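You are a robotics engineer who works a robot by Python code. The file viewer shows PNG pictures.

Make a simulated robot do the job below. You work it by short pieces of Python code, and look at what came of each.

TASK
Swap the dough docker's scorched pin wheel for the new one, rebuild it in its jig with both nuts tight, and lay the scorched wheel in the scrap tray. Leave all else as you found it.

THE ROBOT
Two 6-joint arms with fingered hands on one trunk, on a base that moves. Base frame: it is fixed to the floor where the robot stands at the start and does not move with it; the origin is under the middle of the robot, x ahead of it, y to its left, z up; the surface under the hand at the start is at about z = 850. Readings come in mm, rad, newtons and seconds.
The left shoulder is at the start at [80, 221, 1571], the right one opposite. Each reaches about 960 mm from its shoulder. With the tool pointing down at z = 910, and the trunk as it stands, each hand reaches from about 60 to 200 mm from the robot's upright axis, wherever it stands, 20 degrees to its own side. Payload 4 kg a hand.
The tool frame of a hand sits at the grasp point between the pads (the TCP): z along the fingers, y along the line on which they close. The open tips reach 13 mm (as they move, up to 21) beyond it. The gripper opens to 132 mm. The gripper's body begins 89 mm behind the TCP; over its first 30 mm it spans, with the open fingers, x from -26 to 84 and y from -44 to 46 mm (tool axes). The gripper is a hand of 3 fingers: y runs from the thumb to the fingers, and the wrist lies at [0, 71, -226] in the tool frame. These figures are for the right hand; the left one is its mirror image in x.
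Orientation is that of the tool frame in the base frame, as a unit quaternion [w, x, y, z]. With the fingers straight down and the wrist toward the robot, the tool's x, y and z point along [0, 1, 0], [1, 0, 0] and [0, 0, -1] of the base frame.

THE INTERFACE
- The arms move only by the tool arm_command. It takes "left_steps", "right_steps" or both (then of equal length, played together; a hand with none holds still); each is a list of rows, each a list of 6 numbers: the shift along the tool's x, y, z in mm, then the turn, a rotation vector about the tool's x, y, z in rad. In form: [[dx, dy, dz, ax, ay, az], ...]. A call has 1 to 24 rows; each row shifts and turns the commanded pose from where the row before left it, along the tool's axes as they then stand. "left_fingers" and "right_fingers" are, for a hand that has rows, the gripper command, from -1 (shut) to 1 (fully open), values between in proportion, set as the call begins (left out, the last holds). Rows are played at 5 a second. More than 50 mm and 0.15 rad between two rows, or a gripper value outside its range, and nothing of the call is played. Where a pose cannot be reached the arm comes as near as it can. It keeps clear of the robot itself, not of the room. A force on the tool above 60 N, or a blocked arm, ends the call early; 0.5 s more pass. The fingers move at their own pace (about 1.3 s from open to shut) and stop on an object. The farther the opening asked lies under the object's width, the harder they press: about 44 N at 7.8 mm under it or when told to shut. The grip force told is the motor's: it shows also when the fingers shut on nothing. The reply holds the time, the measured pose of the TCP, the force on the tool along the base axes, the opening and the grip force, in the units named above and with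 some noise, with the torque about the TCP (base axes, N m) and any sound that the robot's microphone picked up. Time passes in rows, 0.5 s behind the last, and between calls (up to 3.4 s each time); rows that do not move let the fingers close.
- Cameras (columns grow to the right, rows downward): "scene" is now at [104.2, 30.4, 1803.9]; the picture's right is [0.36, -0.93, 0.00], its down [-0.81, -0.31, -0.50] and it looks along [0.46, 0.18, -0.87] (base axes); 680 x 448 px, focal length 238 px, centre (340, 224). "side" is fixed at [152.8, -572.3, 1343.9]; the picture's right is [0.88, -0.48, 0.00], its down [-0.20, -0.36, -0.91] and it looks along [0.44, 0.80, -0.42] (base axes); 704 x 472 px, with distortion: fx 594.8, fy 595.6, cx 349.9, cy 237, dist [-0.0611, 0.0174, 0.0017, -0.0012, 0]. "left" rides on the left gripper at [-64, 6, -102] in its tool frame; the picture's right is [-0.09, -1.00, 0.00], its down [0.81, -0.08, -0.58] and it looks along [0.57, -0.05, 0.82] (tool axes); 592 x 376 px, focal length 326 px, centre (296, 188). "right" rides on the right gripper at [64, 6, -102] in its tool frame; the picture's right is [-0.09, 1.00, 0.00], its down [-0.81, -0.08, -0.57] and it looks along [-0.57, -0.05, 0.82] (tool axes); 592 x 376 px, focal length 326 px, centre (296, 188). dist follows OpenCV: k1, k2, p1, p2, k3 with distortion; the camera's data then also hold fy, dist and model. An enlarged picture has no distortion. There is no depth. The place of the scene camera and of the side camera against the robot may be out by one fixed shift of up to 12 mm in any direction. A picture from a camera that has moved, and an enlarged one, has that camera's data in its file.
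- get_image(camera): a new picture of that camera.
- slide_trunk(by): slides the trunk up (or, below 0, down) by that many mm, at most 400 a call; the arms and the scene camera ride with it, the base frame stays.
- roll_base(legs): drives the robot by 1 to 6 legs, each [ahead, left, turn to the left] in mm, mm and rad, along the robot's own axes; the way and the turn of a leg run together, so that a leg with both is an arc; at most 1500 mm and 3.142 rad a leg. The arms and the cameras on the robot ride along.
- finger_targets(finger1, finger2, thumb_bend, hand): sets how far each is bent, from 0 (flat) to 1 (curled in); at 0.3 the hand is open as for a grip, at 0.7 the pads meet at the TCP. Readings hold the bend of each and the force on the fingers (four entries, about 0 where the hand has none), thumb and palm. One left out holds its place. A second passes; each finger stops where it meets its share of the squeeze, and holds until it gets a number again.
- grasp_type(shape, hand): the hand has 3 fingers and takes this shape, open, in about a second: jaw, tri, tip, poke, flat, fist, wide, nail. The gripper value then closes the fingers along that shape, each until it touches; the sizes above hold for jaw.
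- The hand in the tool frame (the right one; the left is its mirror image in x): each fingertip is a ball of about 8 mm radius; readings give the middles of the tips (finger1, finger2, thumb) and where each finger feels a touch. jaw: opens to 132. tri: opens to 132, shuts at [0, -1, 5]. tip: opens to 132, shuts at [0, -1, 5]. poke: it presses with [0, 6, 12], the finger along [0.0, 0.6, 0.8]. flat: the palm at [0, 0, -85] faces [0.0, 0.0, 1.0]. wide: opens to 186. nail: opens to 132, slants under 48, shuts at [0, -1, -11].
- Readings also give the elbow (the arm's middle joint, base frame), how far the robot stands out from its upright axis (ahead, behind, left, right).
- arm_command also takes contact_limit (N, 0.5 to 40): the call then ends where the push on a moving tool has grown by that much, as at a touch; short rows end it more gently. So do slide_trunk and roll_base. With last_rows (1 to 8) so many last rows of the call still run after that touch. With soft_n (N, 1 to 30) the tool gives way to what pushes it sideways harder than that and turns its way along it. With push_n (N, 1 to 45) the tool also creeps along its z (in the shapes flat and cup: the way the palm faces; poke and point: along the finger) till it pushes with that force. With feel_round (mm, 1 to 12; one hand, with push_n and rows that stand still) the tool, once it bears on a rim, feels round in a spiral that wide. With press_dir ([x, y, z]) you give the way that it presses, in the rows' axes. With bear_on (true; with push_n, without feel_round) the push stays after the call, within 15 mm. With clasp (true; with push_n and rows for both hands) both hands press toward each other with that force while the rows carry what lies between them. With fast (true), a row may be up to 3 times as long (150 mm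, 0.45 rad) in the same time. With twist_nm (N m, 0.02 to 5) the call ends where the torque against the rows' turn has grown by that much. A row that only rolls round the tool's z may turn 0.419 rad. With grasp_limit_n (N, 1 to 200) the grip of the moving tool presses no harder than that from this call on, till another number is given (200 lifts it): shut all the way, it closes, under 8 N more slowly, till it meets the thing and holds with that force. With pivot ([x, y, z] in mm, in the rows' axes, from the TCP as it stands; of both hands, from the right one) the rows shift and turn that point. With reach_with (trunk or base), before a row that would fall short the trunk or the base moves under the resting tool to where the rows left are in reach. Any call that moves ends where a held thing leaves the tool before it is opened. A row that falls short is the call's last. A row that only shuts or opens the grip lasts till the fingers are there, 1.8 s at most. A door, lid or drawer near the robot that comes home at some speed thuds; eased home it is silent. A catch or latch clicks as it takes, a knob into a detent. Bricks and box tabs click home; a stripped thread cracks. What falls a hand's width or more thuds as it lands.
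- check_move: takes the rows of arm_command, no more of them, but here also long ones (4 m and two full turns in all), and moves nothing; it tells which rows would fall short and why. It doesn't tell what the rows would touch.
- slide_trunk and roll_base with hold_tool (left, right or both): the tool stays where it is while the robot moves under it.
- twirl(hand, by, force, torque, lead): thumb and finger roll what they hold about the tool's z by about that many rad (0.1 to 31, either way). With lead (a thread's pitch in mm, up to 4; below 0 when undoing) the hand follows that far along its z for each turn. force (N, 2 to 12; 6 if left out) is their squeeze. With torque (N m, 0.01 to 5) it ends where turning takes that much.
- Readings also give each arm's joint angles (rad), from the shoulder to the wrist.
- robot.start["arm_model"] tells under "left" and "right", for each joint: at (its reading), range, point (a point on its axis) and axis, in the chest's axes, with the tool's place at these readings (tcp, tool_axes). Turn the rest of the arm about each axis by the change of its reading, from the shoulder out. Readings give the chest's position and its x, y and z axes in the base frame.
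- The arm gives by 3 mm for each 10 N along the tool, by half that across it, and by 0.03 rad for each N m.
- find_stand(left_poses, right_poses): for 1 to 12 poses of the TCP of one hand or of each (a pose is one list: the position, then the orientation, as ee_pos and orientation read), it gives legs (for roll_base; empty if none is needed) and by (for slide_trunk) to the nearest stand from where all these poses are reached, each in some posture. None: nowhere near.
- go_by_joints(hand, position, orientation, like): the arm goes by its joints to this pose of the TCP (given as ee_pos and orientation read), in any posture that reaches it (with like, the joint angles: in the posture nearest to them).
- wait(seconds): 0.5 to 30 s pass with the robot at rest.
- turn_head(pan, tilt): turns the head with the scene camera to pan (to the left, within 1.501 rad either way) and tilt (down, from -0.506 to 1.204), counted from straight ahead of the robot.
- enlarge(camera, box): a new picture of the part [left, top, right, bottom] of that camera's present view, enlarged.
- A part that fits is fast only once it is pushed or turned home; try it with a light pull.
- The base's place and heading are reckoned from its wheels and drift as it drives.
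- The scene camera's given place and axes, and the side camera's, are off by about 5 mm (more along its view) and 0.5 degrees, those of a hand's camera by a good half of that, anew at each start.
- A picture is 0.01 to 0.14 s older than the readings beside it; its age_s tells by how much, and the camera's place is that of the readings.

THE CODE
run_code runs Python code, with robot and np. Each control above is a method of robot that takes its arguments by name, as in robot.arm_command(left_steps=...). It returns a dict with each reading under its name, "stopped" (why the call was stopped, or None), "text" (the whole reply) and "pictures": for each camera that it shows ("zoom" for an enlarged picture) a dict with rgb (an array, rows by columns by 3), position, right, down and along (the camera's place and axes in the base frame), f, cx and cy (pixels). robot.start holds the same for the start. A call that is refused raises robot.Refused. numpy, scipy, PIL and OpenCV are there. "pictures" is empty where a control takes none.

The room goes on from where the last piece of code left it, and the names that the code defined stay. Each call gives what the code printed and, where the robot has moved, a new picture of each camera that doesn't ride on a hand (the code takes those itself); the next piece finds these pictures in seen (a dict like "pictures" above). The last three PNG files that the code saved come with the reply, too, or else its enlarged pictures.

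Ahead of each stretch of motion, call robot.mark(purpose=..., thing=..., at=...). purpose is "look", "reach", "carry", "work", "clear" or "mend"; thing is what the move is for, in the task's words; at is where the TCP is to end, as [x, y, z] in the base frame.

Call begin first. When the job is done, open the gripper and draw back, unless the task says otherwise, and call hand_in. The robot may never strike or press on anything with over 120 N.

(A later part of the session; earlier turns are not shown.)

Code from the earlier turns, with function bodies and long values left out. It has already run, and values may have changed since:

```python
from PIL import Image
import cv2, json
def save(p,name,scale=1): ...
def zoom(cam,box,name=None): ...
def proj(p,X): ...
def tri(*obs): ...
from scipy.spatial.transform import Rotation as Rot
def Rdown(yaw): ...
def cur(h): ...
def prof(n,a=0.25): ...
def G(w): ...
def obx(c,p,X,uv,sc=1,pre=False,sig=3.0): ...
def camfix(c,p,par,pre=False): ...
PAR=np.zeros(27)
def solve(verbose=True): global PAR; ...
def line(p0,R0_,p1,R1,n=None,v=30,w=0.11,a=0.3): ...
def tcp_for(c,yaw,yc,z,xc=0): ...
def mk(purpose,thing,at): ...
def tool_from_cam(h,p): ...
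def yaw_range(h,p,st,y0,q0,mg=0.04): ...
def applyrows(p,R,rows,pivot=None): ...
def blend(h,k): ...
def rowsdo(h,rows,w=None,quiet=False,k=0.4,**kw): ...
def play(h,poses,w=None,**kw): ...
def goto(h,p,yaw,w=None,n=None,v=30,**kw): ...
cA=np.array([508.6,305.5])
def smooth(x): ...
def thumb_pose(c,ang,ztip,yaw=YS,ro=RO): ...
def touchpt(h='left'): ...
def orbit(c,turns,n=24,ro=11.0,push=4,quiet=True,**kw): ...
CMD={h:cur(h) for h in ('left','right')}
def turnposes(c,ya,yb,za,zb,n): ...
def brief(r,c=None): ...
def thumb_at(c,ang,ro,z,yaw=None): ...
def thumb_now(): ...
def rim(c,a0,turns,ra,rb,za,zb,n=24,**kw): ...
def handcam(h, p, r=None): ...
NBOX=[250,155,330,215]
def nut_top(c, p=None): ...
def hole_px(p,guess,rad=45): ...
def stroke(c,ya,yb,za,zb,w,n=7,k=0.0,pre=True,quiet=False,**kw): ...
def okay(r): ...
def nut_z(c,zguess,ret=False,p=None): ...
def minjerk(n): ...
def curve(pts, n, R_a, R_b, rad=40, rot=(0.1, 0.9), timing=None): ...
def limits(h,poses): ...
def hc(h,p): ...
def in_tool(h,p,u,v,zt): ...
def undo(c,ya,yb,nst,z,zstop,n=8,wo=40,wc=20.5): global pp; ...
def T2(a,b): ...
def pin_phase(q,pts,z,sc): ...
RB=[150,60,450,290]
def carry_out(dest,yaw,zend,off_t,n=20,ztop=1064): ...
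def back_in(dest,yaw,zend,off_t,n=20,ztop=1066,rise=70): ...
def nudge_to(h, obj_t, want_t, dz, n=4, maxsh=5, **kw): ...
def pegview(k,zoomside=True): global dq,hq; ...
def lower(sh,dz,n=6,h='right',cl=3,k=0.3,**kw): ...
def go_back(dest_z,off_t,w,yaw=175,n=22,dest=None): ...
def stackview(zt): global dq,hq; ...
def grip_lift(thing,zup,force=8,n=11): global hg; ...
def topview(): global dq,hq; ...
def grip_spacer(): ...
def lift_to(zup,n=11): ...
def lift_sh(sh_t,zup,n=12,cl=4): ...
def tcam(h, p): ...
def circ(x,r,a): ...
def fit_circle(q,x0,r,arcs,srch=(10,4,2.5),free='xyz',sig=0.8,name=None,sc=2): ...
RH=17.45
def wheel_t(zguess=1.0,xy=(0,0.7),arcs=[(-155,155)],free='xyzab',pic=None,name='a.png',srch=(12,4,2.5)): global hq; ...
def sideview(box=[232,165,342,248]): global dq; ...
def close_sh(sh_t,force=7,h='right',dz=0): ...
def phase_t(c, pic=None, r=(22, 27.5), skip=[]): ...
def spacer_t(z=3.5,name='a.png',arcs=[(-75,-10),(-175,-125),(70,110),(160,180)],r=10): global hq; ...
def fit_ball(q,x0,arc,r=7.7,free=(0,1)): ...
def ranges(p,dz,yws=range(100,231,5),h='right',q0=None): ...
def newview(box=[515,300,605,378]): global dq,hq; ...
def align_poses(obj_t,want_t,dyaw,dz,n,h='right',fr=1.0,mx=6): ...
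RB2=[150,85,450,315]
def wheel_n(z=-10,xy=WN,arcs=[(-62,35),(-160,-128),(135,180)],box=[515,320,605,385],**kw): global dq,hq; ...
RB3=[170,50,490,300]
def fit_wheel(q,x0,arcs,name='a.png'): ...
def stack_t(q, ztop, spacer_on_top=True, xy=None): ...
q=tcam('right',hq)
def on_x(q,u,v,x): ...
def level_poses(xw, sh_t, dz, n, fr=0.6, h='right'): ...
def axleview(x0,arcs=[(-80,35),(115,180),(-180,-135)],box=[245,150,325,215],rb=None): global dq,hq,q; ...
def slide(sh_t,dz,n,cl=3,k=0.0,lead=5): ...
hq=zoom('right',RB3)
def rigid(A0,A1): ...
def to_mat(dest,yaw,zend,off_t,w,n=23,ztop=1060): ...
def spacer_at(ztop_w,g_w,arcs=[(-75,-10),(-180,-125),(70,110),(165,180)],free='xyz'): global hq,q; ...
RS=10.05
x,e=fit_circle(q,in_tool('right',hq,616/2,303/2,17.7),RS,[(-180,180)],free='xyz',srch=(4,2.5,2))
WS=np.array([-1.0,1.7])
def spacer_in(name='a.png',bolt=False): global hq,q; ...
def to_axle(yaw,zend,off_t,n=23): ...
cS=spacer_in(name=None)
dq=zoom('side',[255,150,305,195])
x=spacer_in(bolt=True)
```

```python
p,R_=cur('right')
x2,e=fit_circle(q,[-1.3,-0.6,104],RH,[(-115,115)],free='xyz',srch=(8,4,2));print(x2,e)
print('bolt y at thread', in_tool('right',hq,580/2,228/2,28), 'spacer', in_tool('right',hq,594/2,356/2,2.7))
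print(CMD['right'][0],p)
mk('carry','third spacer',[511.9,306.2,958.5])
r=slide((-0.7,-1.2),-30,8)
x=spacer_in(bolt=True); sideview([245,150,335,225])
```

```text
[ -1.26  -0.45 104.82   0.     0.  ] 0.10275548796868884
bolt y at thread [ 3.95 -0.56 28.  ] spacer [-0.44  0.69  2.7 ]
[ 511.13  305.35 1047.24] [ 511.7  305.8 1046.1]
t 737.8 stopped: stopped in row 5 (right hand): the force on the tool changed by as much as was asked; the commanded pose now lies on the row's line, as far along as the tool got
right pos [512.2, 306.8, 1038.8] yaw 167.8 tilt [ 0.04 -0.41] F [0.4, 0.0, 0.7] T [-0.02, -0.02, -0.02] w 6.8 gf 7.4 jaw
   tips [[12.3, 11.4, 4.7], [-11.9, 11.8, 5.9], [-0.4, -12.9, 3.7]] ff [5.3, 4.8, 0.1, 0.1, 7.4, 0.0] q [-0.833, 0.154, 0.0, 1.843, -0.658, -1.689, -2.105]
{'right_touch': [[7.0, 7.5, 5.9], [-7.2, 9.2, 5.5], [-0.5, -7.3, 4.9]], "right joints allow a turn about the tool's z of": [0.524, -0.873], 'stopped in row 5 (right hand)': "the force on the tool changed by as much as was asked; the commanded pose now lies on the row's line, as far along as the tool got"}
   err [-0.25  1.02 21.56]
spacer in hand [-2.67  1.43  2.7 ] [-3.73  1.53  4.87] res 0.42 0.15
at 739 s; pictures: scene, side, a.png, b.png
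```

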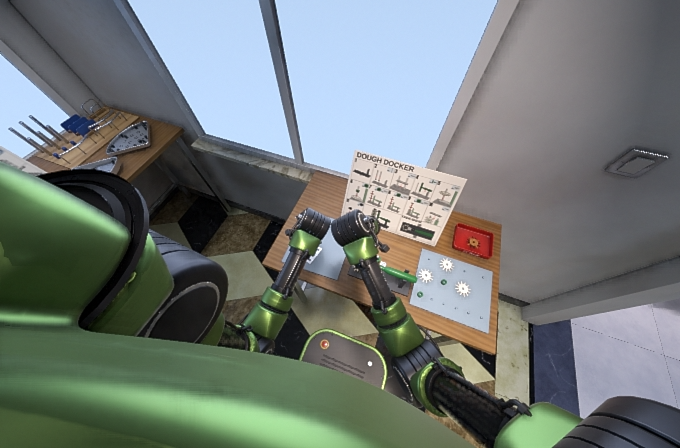

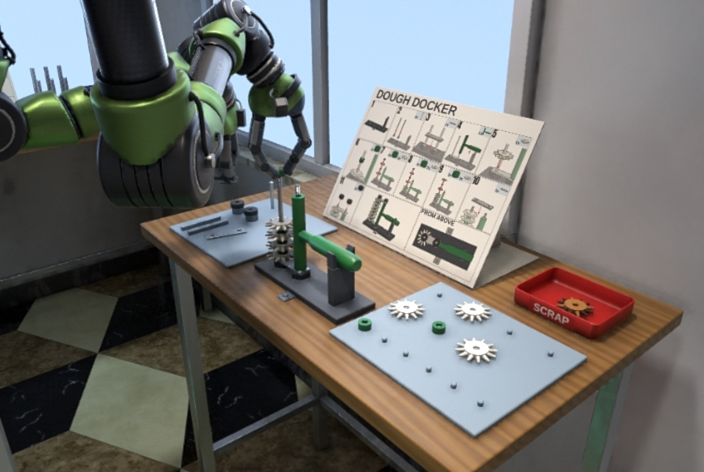

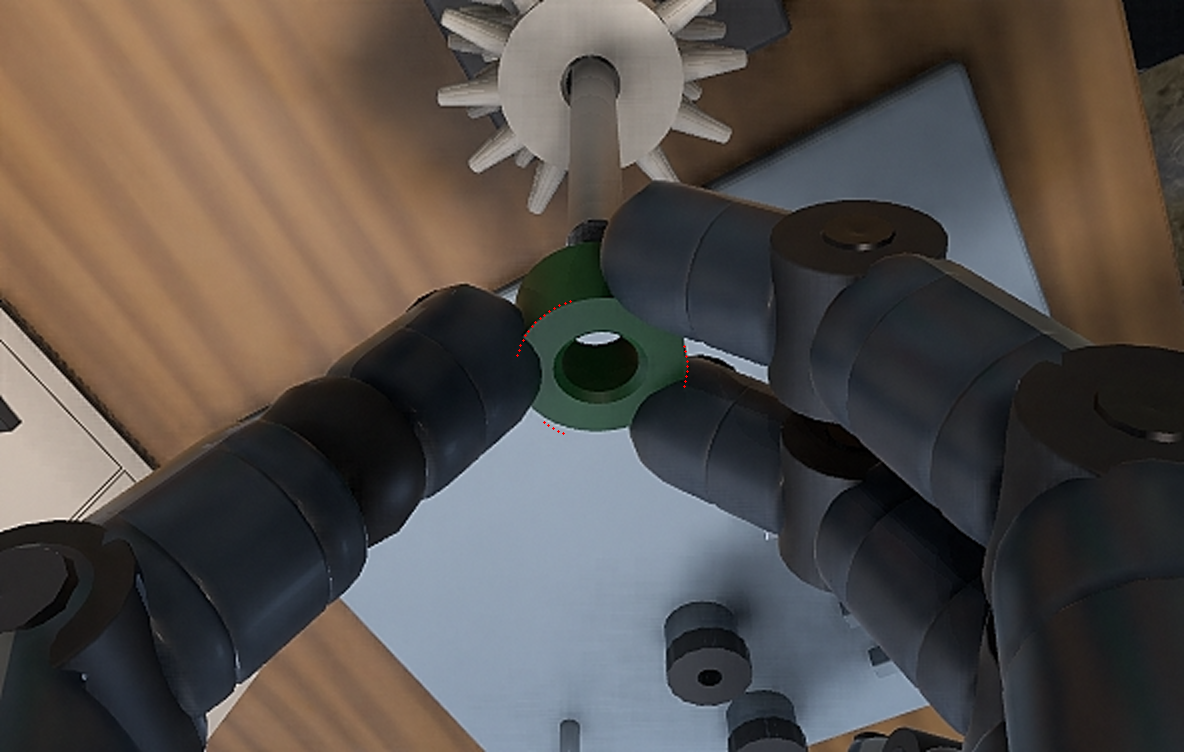

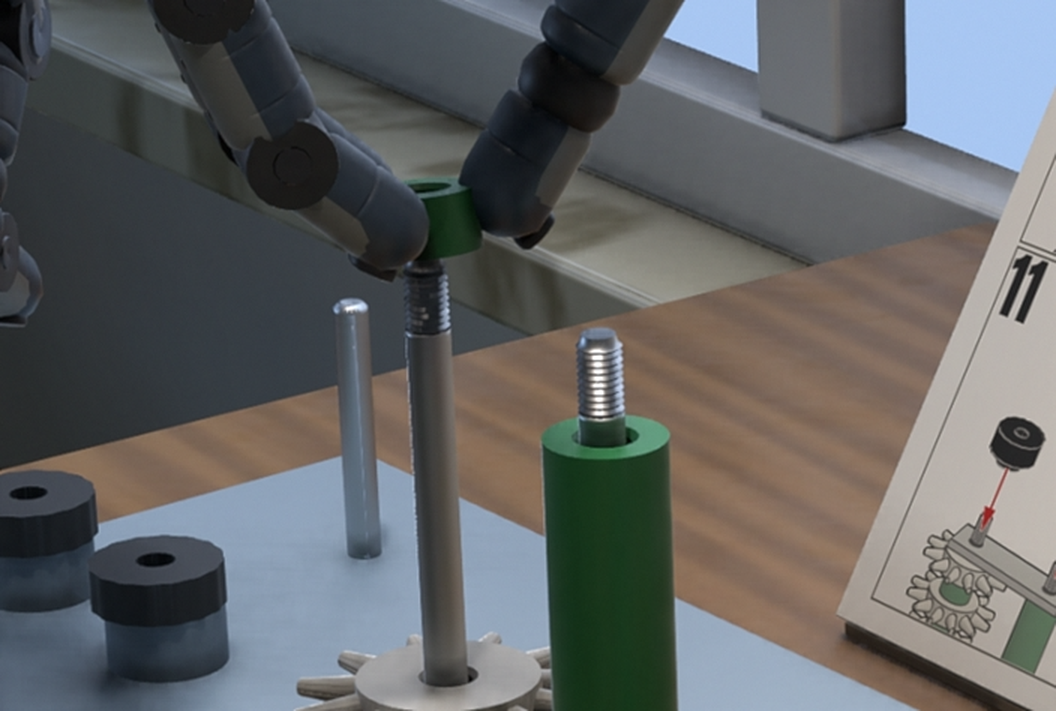

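```python
hq2=zoom('right',[245,110,355,240]);q2=tcam('right',hq2)
xs,e=fit_circle(q2,[-2.2,1.4,3,0,-0.17],RS,[(-60,-5),(-180,-125),(75,108),(160,180)],free='xyzab',srch=(10,5,3),name='a.png');print(xs,np.degrees(xs[3:]),e)
xb,e=fit_circle(q2,xs,5.5,[(-180,180)],free='xyzab',srch=(6,3,2),name='c.png');print(xb,np.degrees(xb[3:]),e)
dq2=zoom('side',[262,158,302,188]);save(dq2,'b.png',1.5);print(dq2['rgb'].shape,hq2['rgb'].shape)
```

```text
[-1.45  1.29  1.64  0.02  0.13] [1.27 7.51] 0.10095002267718114
[-3.75  1.03  5.01 -0.02  0.11] [-0.97  6.54] 0.12918927194298802
(474, 704, 3) (376, 592, 3)
at 742 s; pictures: a.png, c.png, b.png
```

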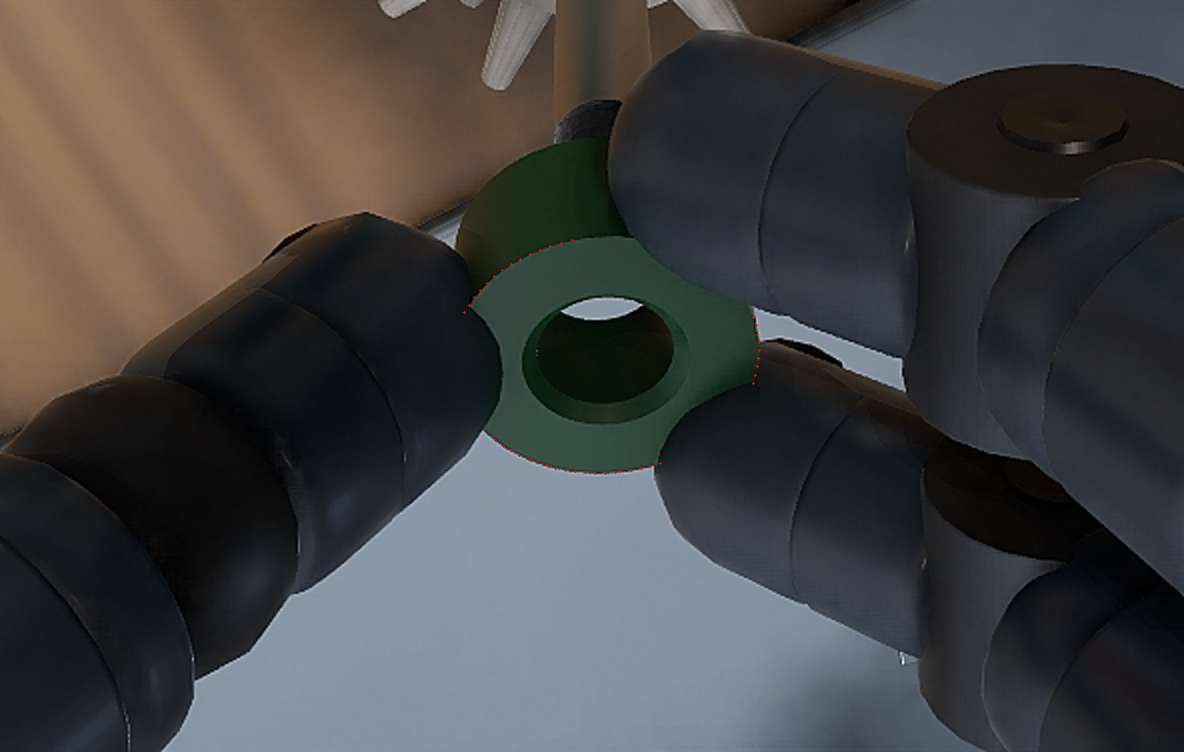

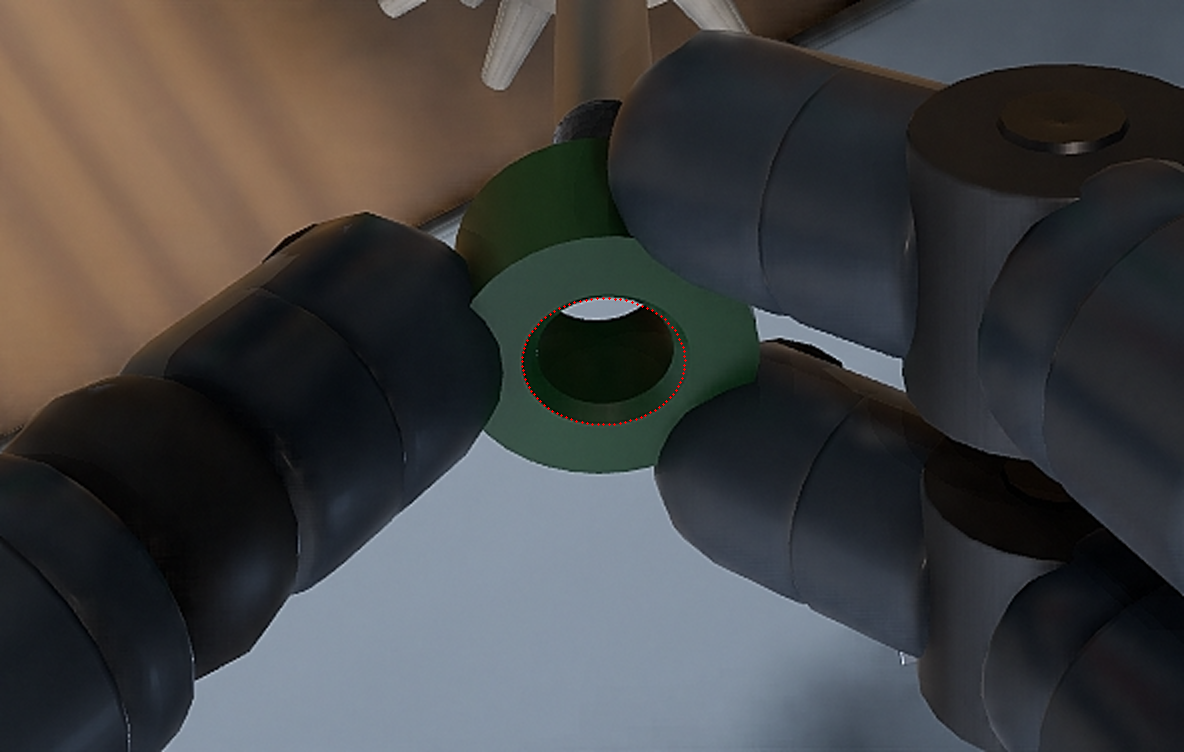

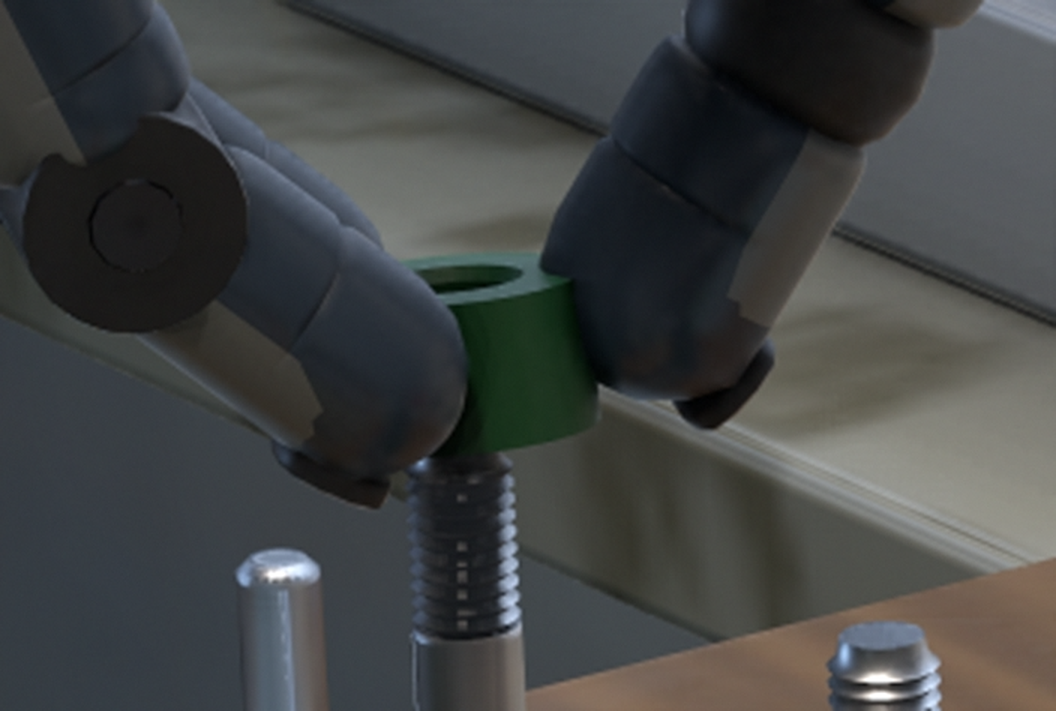

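```python
p,R_=cur('right')
def stool(dq_):
    s=camfix('side',dq_,PAR);o=dict(s);o.update(position=R_.T@(np.array(s['position'])-p),right=R_.T@s['right'],down=R_.T@s['down'],along=R_.T@s['along']);return o
s2=stool(dq2)
# shift the side camera so that the spacer's top rim matches
a=np.radians(np.arange(0,360,4))
def draw(s,xs,extra,name):
    im=cv2.resize(s['rgb'].astype(np.uint8),None,fx=2,fy=2,interpolation=cv2.INTER_CUBIC).copy()
    im=np.clip(im.astype(float)*1.6,0,255).astype(np.uint8)
    n=Rot.from_rotvec([xs[3],xs[4],0]).apply([0,0,1.]);xbm=np.r_[xs[:3]+12*n,xs[3:]]
    for x,r,c in [(xs,RS,(255,0,0)),(xs,5.6,(255,0,0)),(xbm,RS,(255,255,0))]+extra:
        for u,v in proj(s,circ(x,r,a)): cv2.circle(im,(int(u*2),int(v*2)),1,c,-1)
    Image.fromarray(im).save(name)
xo,e=fit_circle(s2,xs,5.6,[(-180,60)],free='yz',srch=(14,8,4));print('side sees top at',xo,e)
s2['position']=s2['position']-(xo[:3]-xs[:3])
X,res=tri((s2,467/1.5,638/1.5),(q2,601/2,100/2));print('thread foot front',X,res)
Xb,res=tri((s2,468/1.5,453/1.5),(q2,600/2,139/2));print('spacer bottom front',Xb,res)
bx=X-[4,0,0]
draw(s2,xs,[(np.r_[bx,0,0],4,(0,255,255)),(np.r_[bx-[0,0,15],0,0],2.85,(0,255,255))],'b.png')
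draw(q2,xs,[(np.r_[bx,0,0],4,(0,255,255)),(np.r_[bx-[0,0,15],0,0],2.85,(0,255,255))],'a.png')
```

```text
side sees top at [-1.45  2.32  2.64  0.02  0.13] 0.6980127621540634
thread foot front [ 5.37  2.06 26.86] [0.23, 0.23]
spacer bottom front [ 9.79  2.04 11.28] [0.16, 0.16]
at 742 s; pictures: b.png, a.png
```

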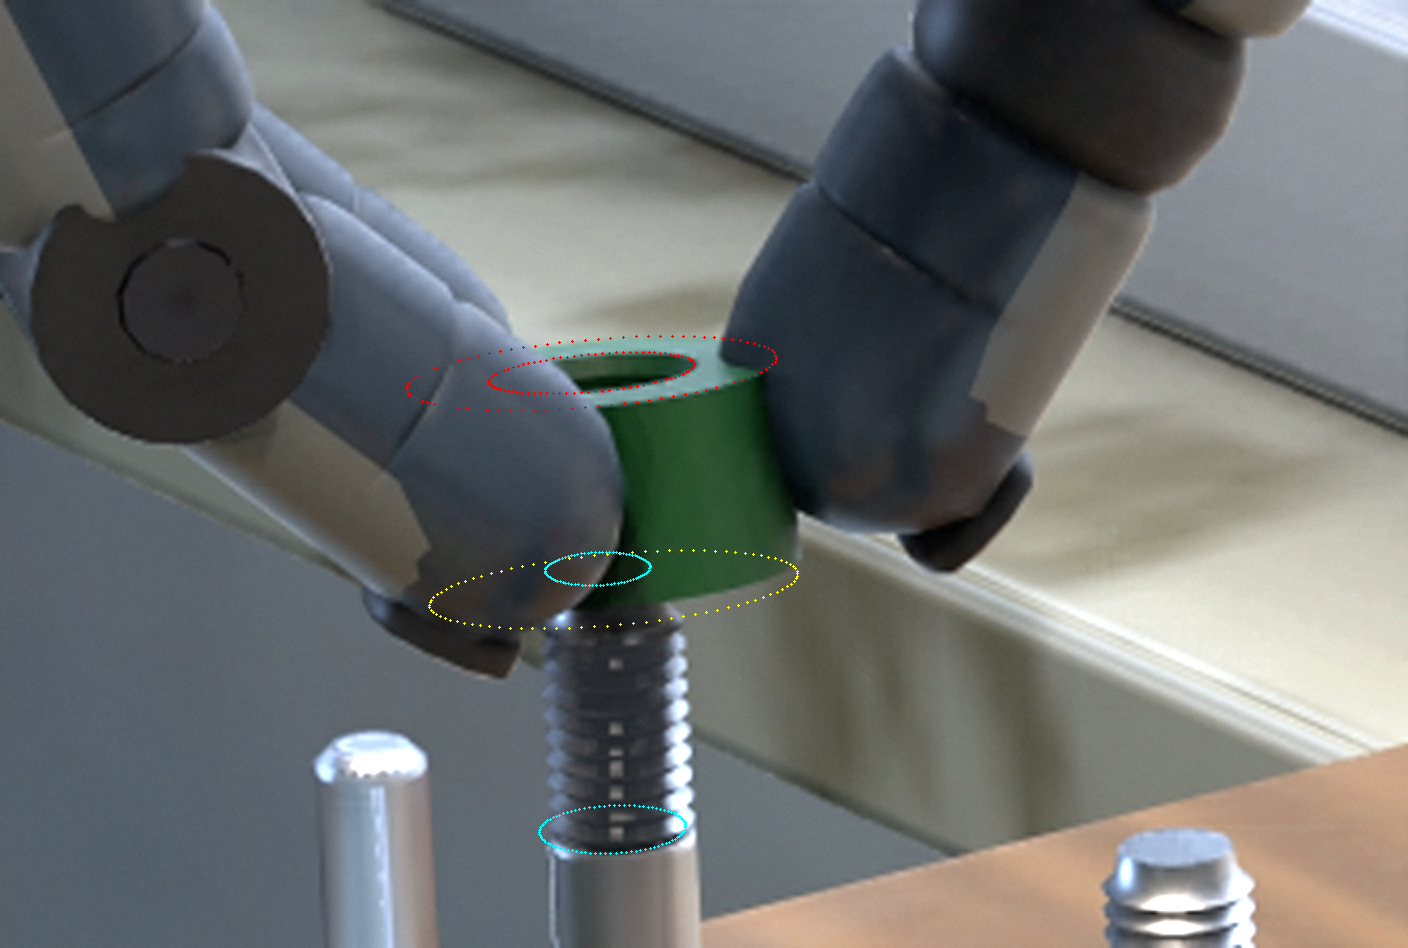

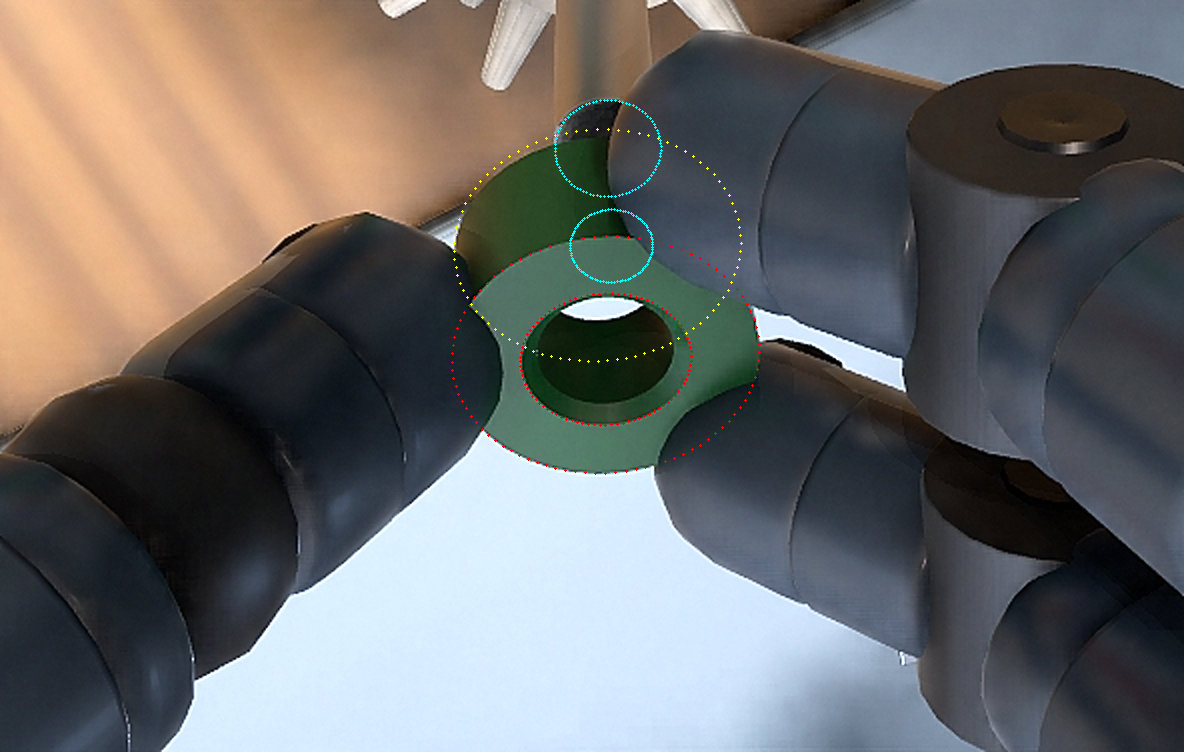

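```python
mk('mend','third spacer',[512,305,1012])
xw=xs.copy();xw[3:]*=0.85
lp=level_poses(xw,(1.9,0.4),0,4,fr=1.0)
pe,Re=lp[-1]
poses=[(p_+[0,0,-0.5*(i==3)],R__) for i,(p_,R__) in enumerate(lp)]+[(pe+[0,0,-0.5-26*x],Re) for x in prof(8,0.35)]
print(limits('right',poses))
r=play('right',poses,k=0.0,contact_limit=3)
hq=zoom('right',RB);save(hq,'a.png',2);sideview([245,150,335,225])
```

```text
shift [-0.79 -1.77  0.  ] lean [ 6.86 -0.25  0.  ]
(np.float64(5.0), np.float64(0.044), np.float64(0.33), np.float64(0.0))
t 744.4 stopped: None
right pos [512.2, 304.3, 1012.7] yaw 167.9 tilt [0.15 6.73] F [-0.7, 0.3, -0.5] T [-0.04, 0.0, 0.0] w 7.2 gf 7.0 jaw
   tips [[11.8, 12.3, 5.1], [-12.5, 13.0, 5.5], [-0.2, -12.8, 4.9]] ff [4.5, 5.9, 0.0, 0.0, 7.7, 0.0] q [-0.794, 0.07, 0.0, 1.868, -0.579, -1.552, -2.019]
{'right_touch': [[6.8, 8.0, 6.7], [-7.4, 9.3, 3.5], [0.4, -6.8, 4.7]], "right joints allow a turn about the tool's z of": [0.698, -0.873]}
   err [0.82 0.18 0.65]
at 745 s; pictures: scene, side, a.png, b.png
```

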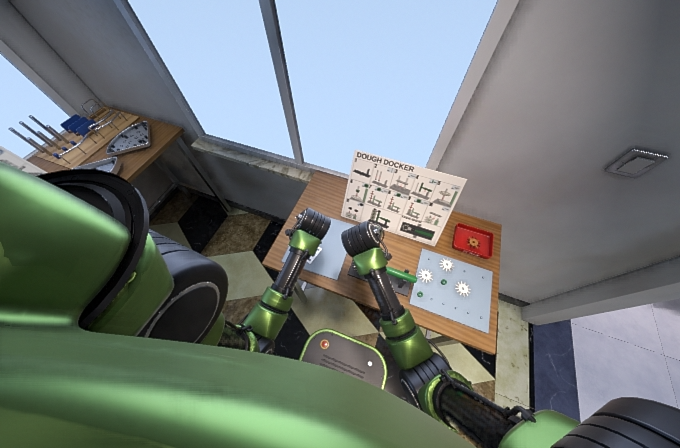

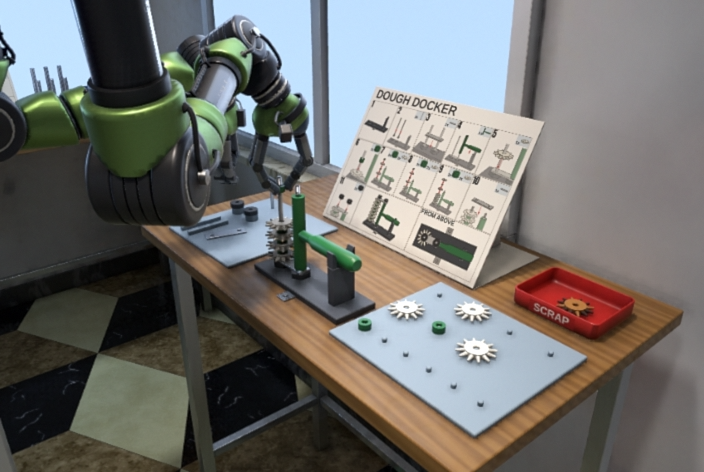

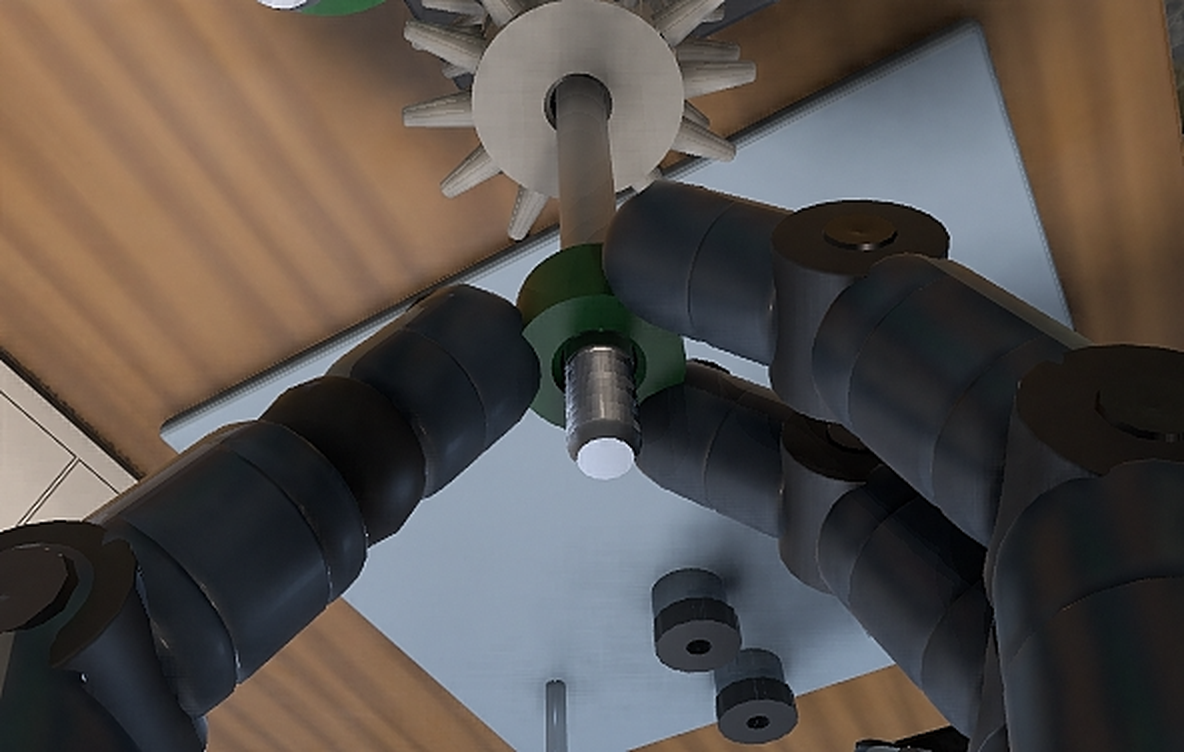

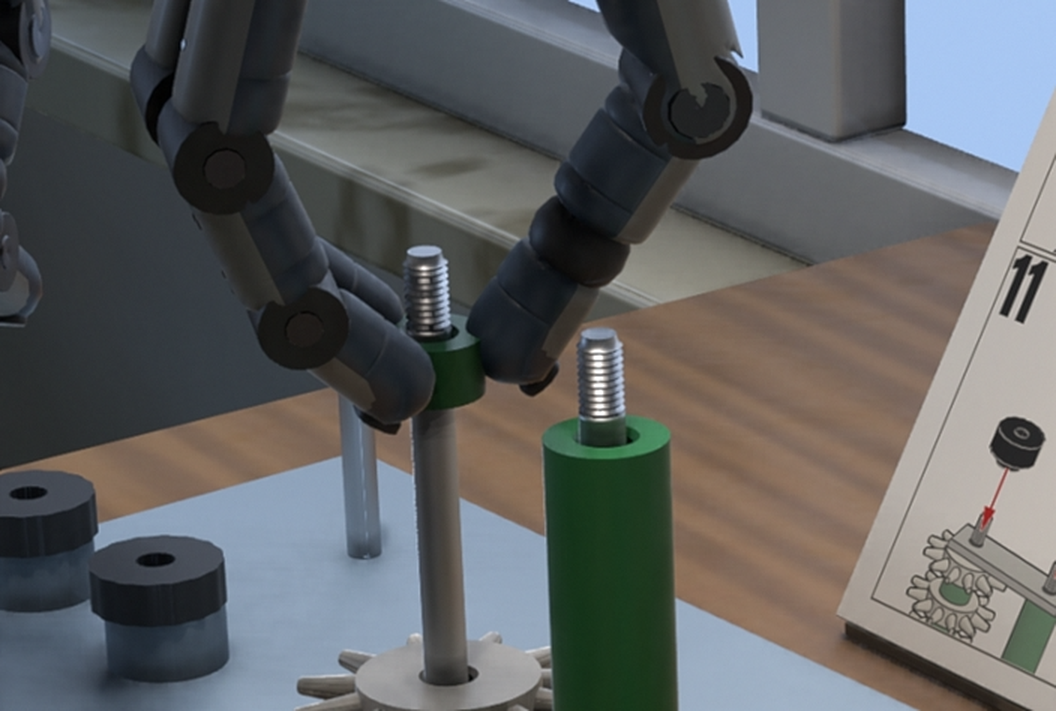

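```python
mk('carry','third spacer',[511.5,305.3,958.5])
p0,R_=CMD['right'];piv=np.array([-0.7,1.2,7.0]);O=p0+R_@piv
rv=Rot.from_matrix(Rdown(167.9)@R_.T).as_rotvec()*0.6
poses=[]
for x in prof(12,0.3):
    R1=Rot.from_rotvec(rv*x).as_matrix()@R_;poses.append((O+np.array([0.1,0.6,-54.0])*x-R1@piv,R1))
print(poses[-1][0],limits('right',poses))
r=play('right',poses,k=0.0,contact_limit=3)
hq=zoom('right',RB);save(hq,'a.png',2);sideview([240,185,330,260])
```

```text
[511.5  305.19 958.15] (np.float64(6.4), np.float64(0.008), np.float64(0.46), np.float64(0.0001))
t 748.1 stopped: None
right pos [509.9, 304.6, 960.3] yaw 168.2 tilt [0.32 3.06] F [-1.2, 0.1, 0.8] T [-0.03, 0.03, -0.02] w 6.6 gf 6.7 jaw
   tips [[12.2, 11.9, 6.6], [-12.5, 13.0, 5.5], [-0.2, -12.8, 4.9]] ff [5.4, 5.4, 0.1, 0.0, 7.6, 0.1] q [-0.815, 0.075, 0.0, 1.705, -0.621, -1.466, -1.955]
{'right_touch': [[8.3, 8.1, 7.4], [-7.3, 8.5, 5.6], [-0.2, -7.3, 4.4]], "right joints allow a turn about the tool's z of": [0.873, -0.873]}
   err [-1.6  -0.59  2.15]
at 749 s; pictures: scene, side, a.png, b.png
```

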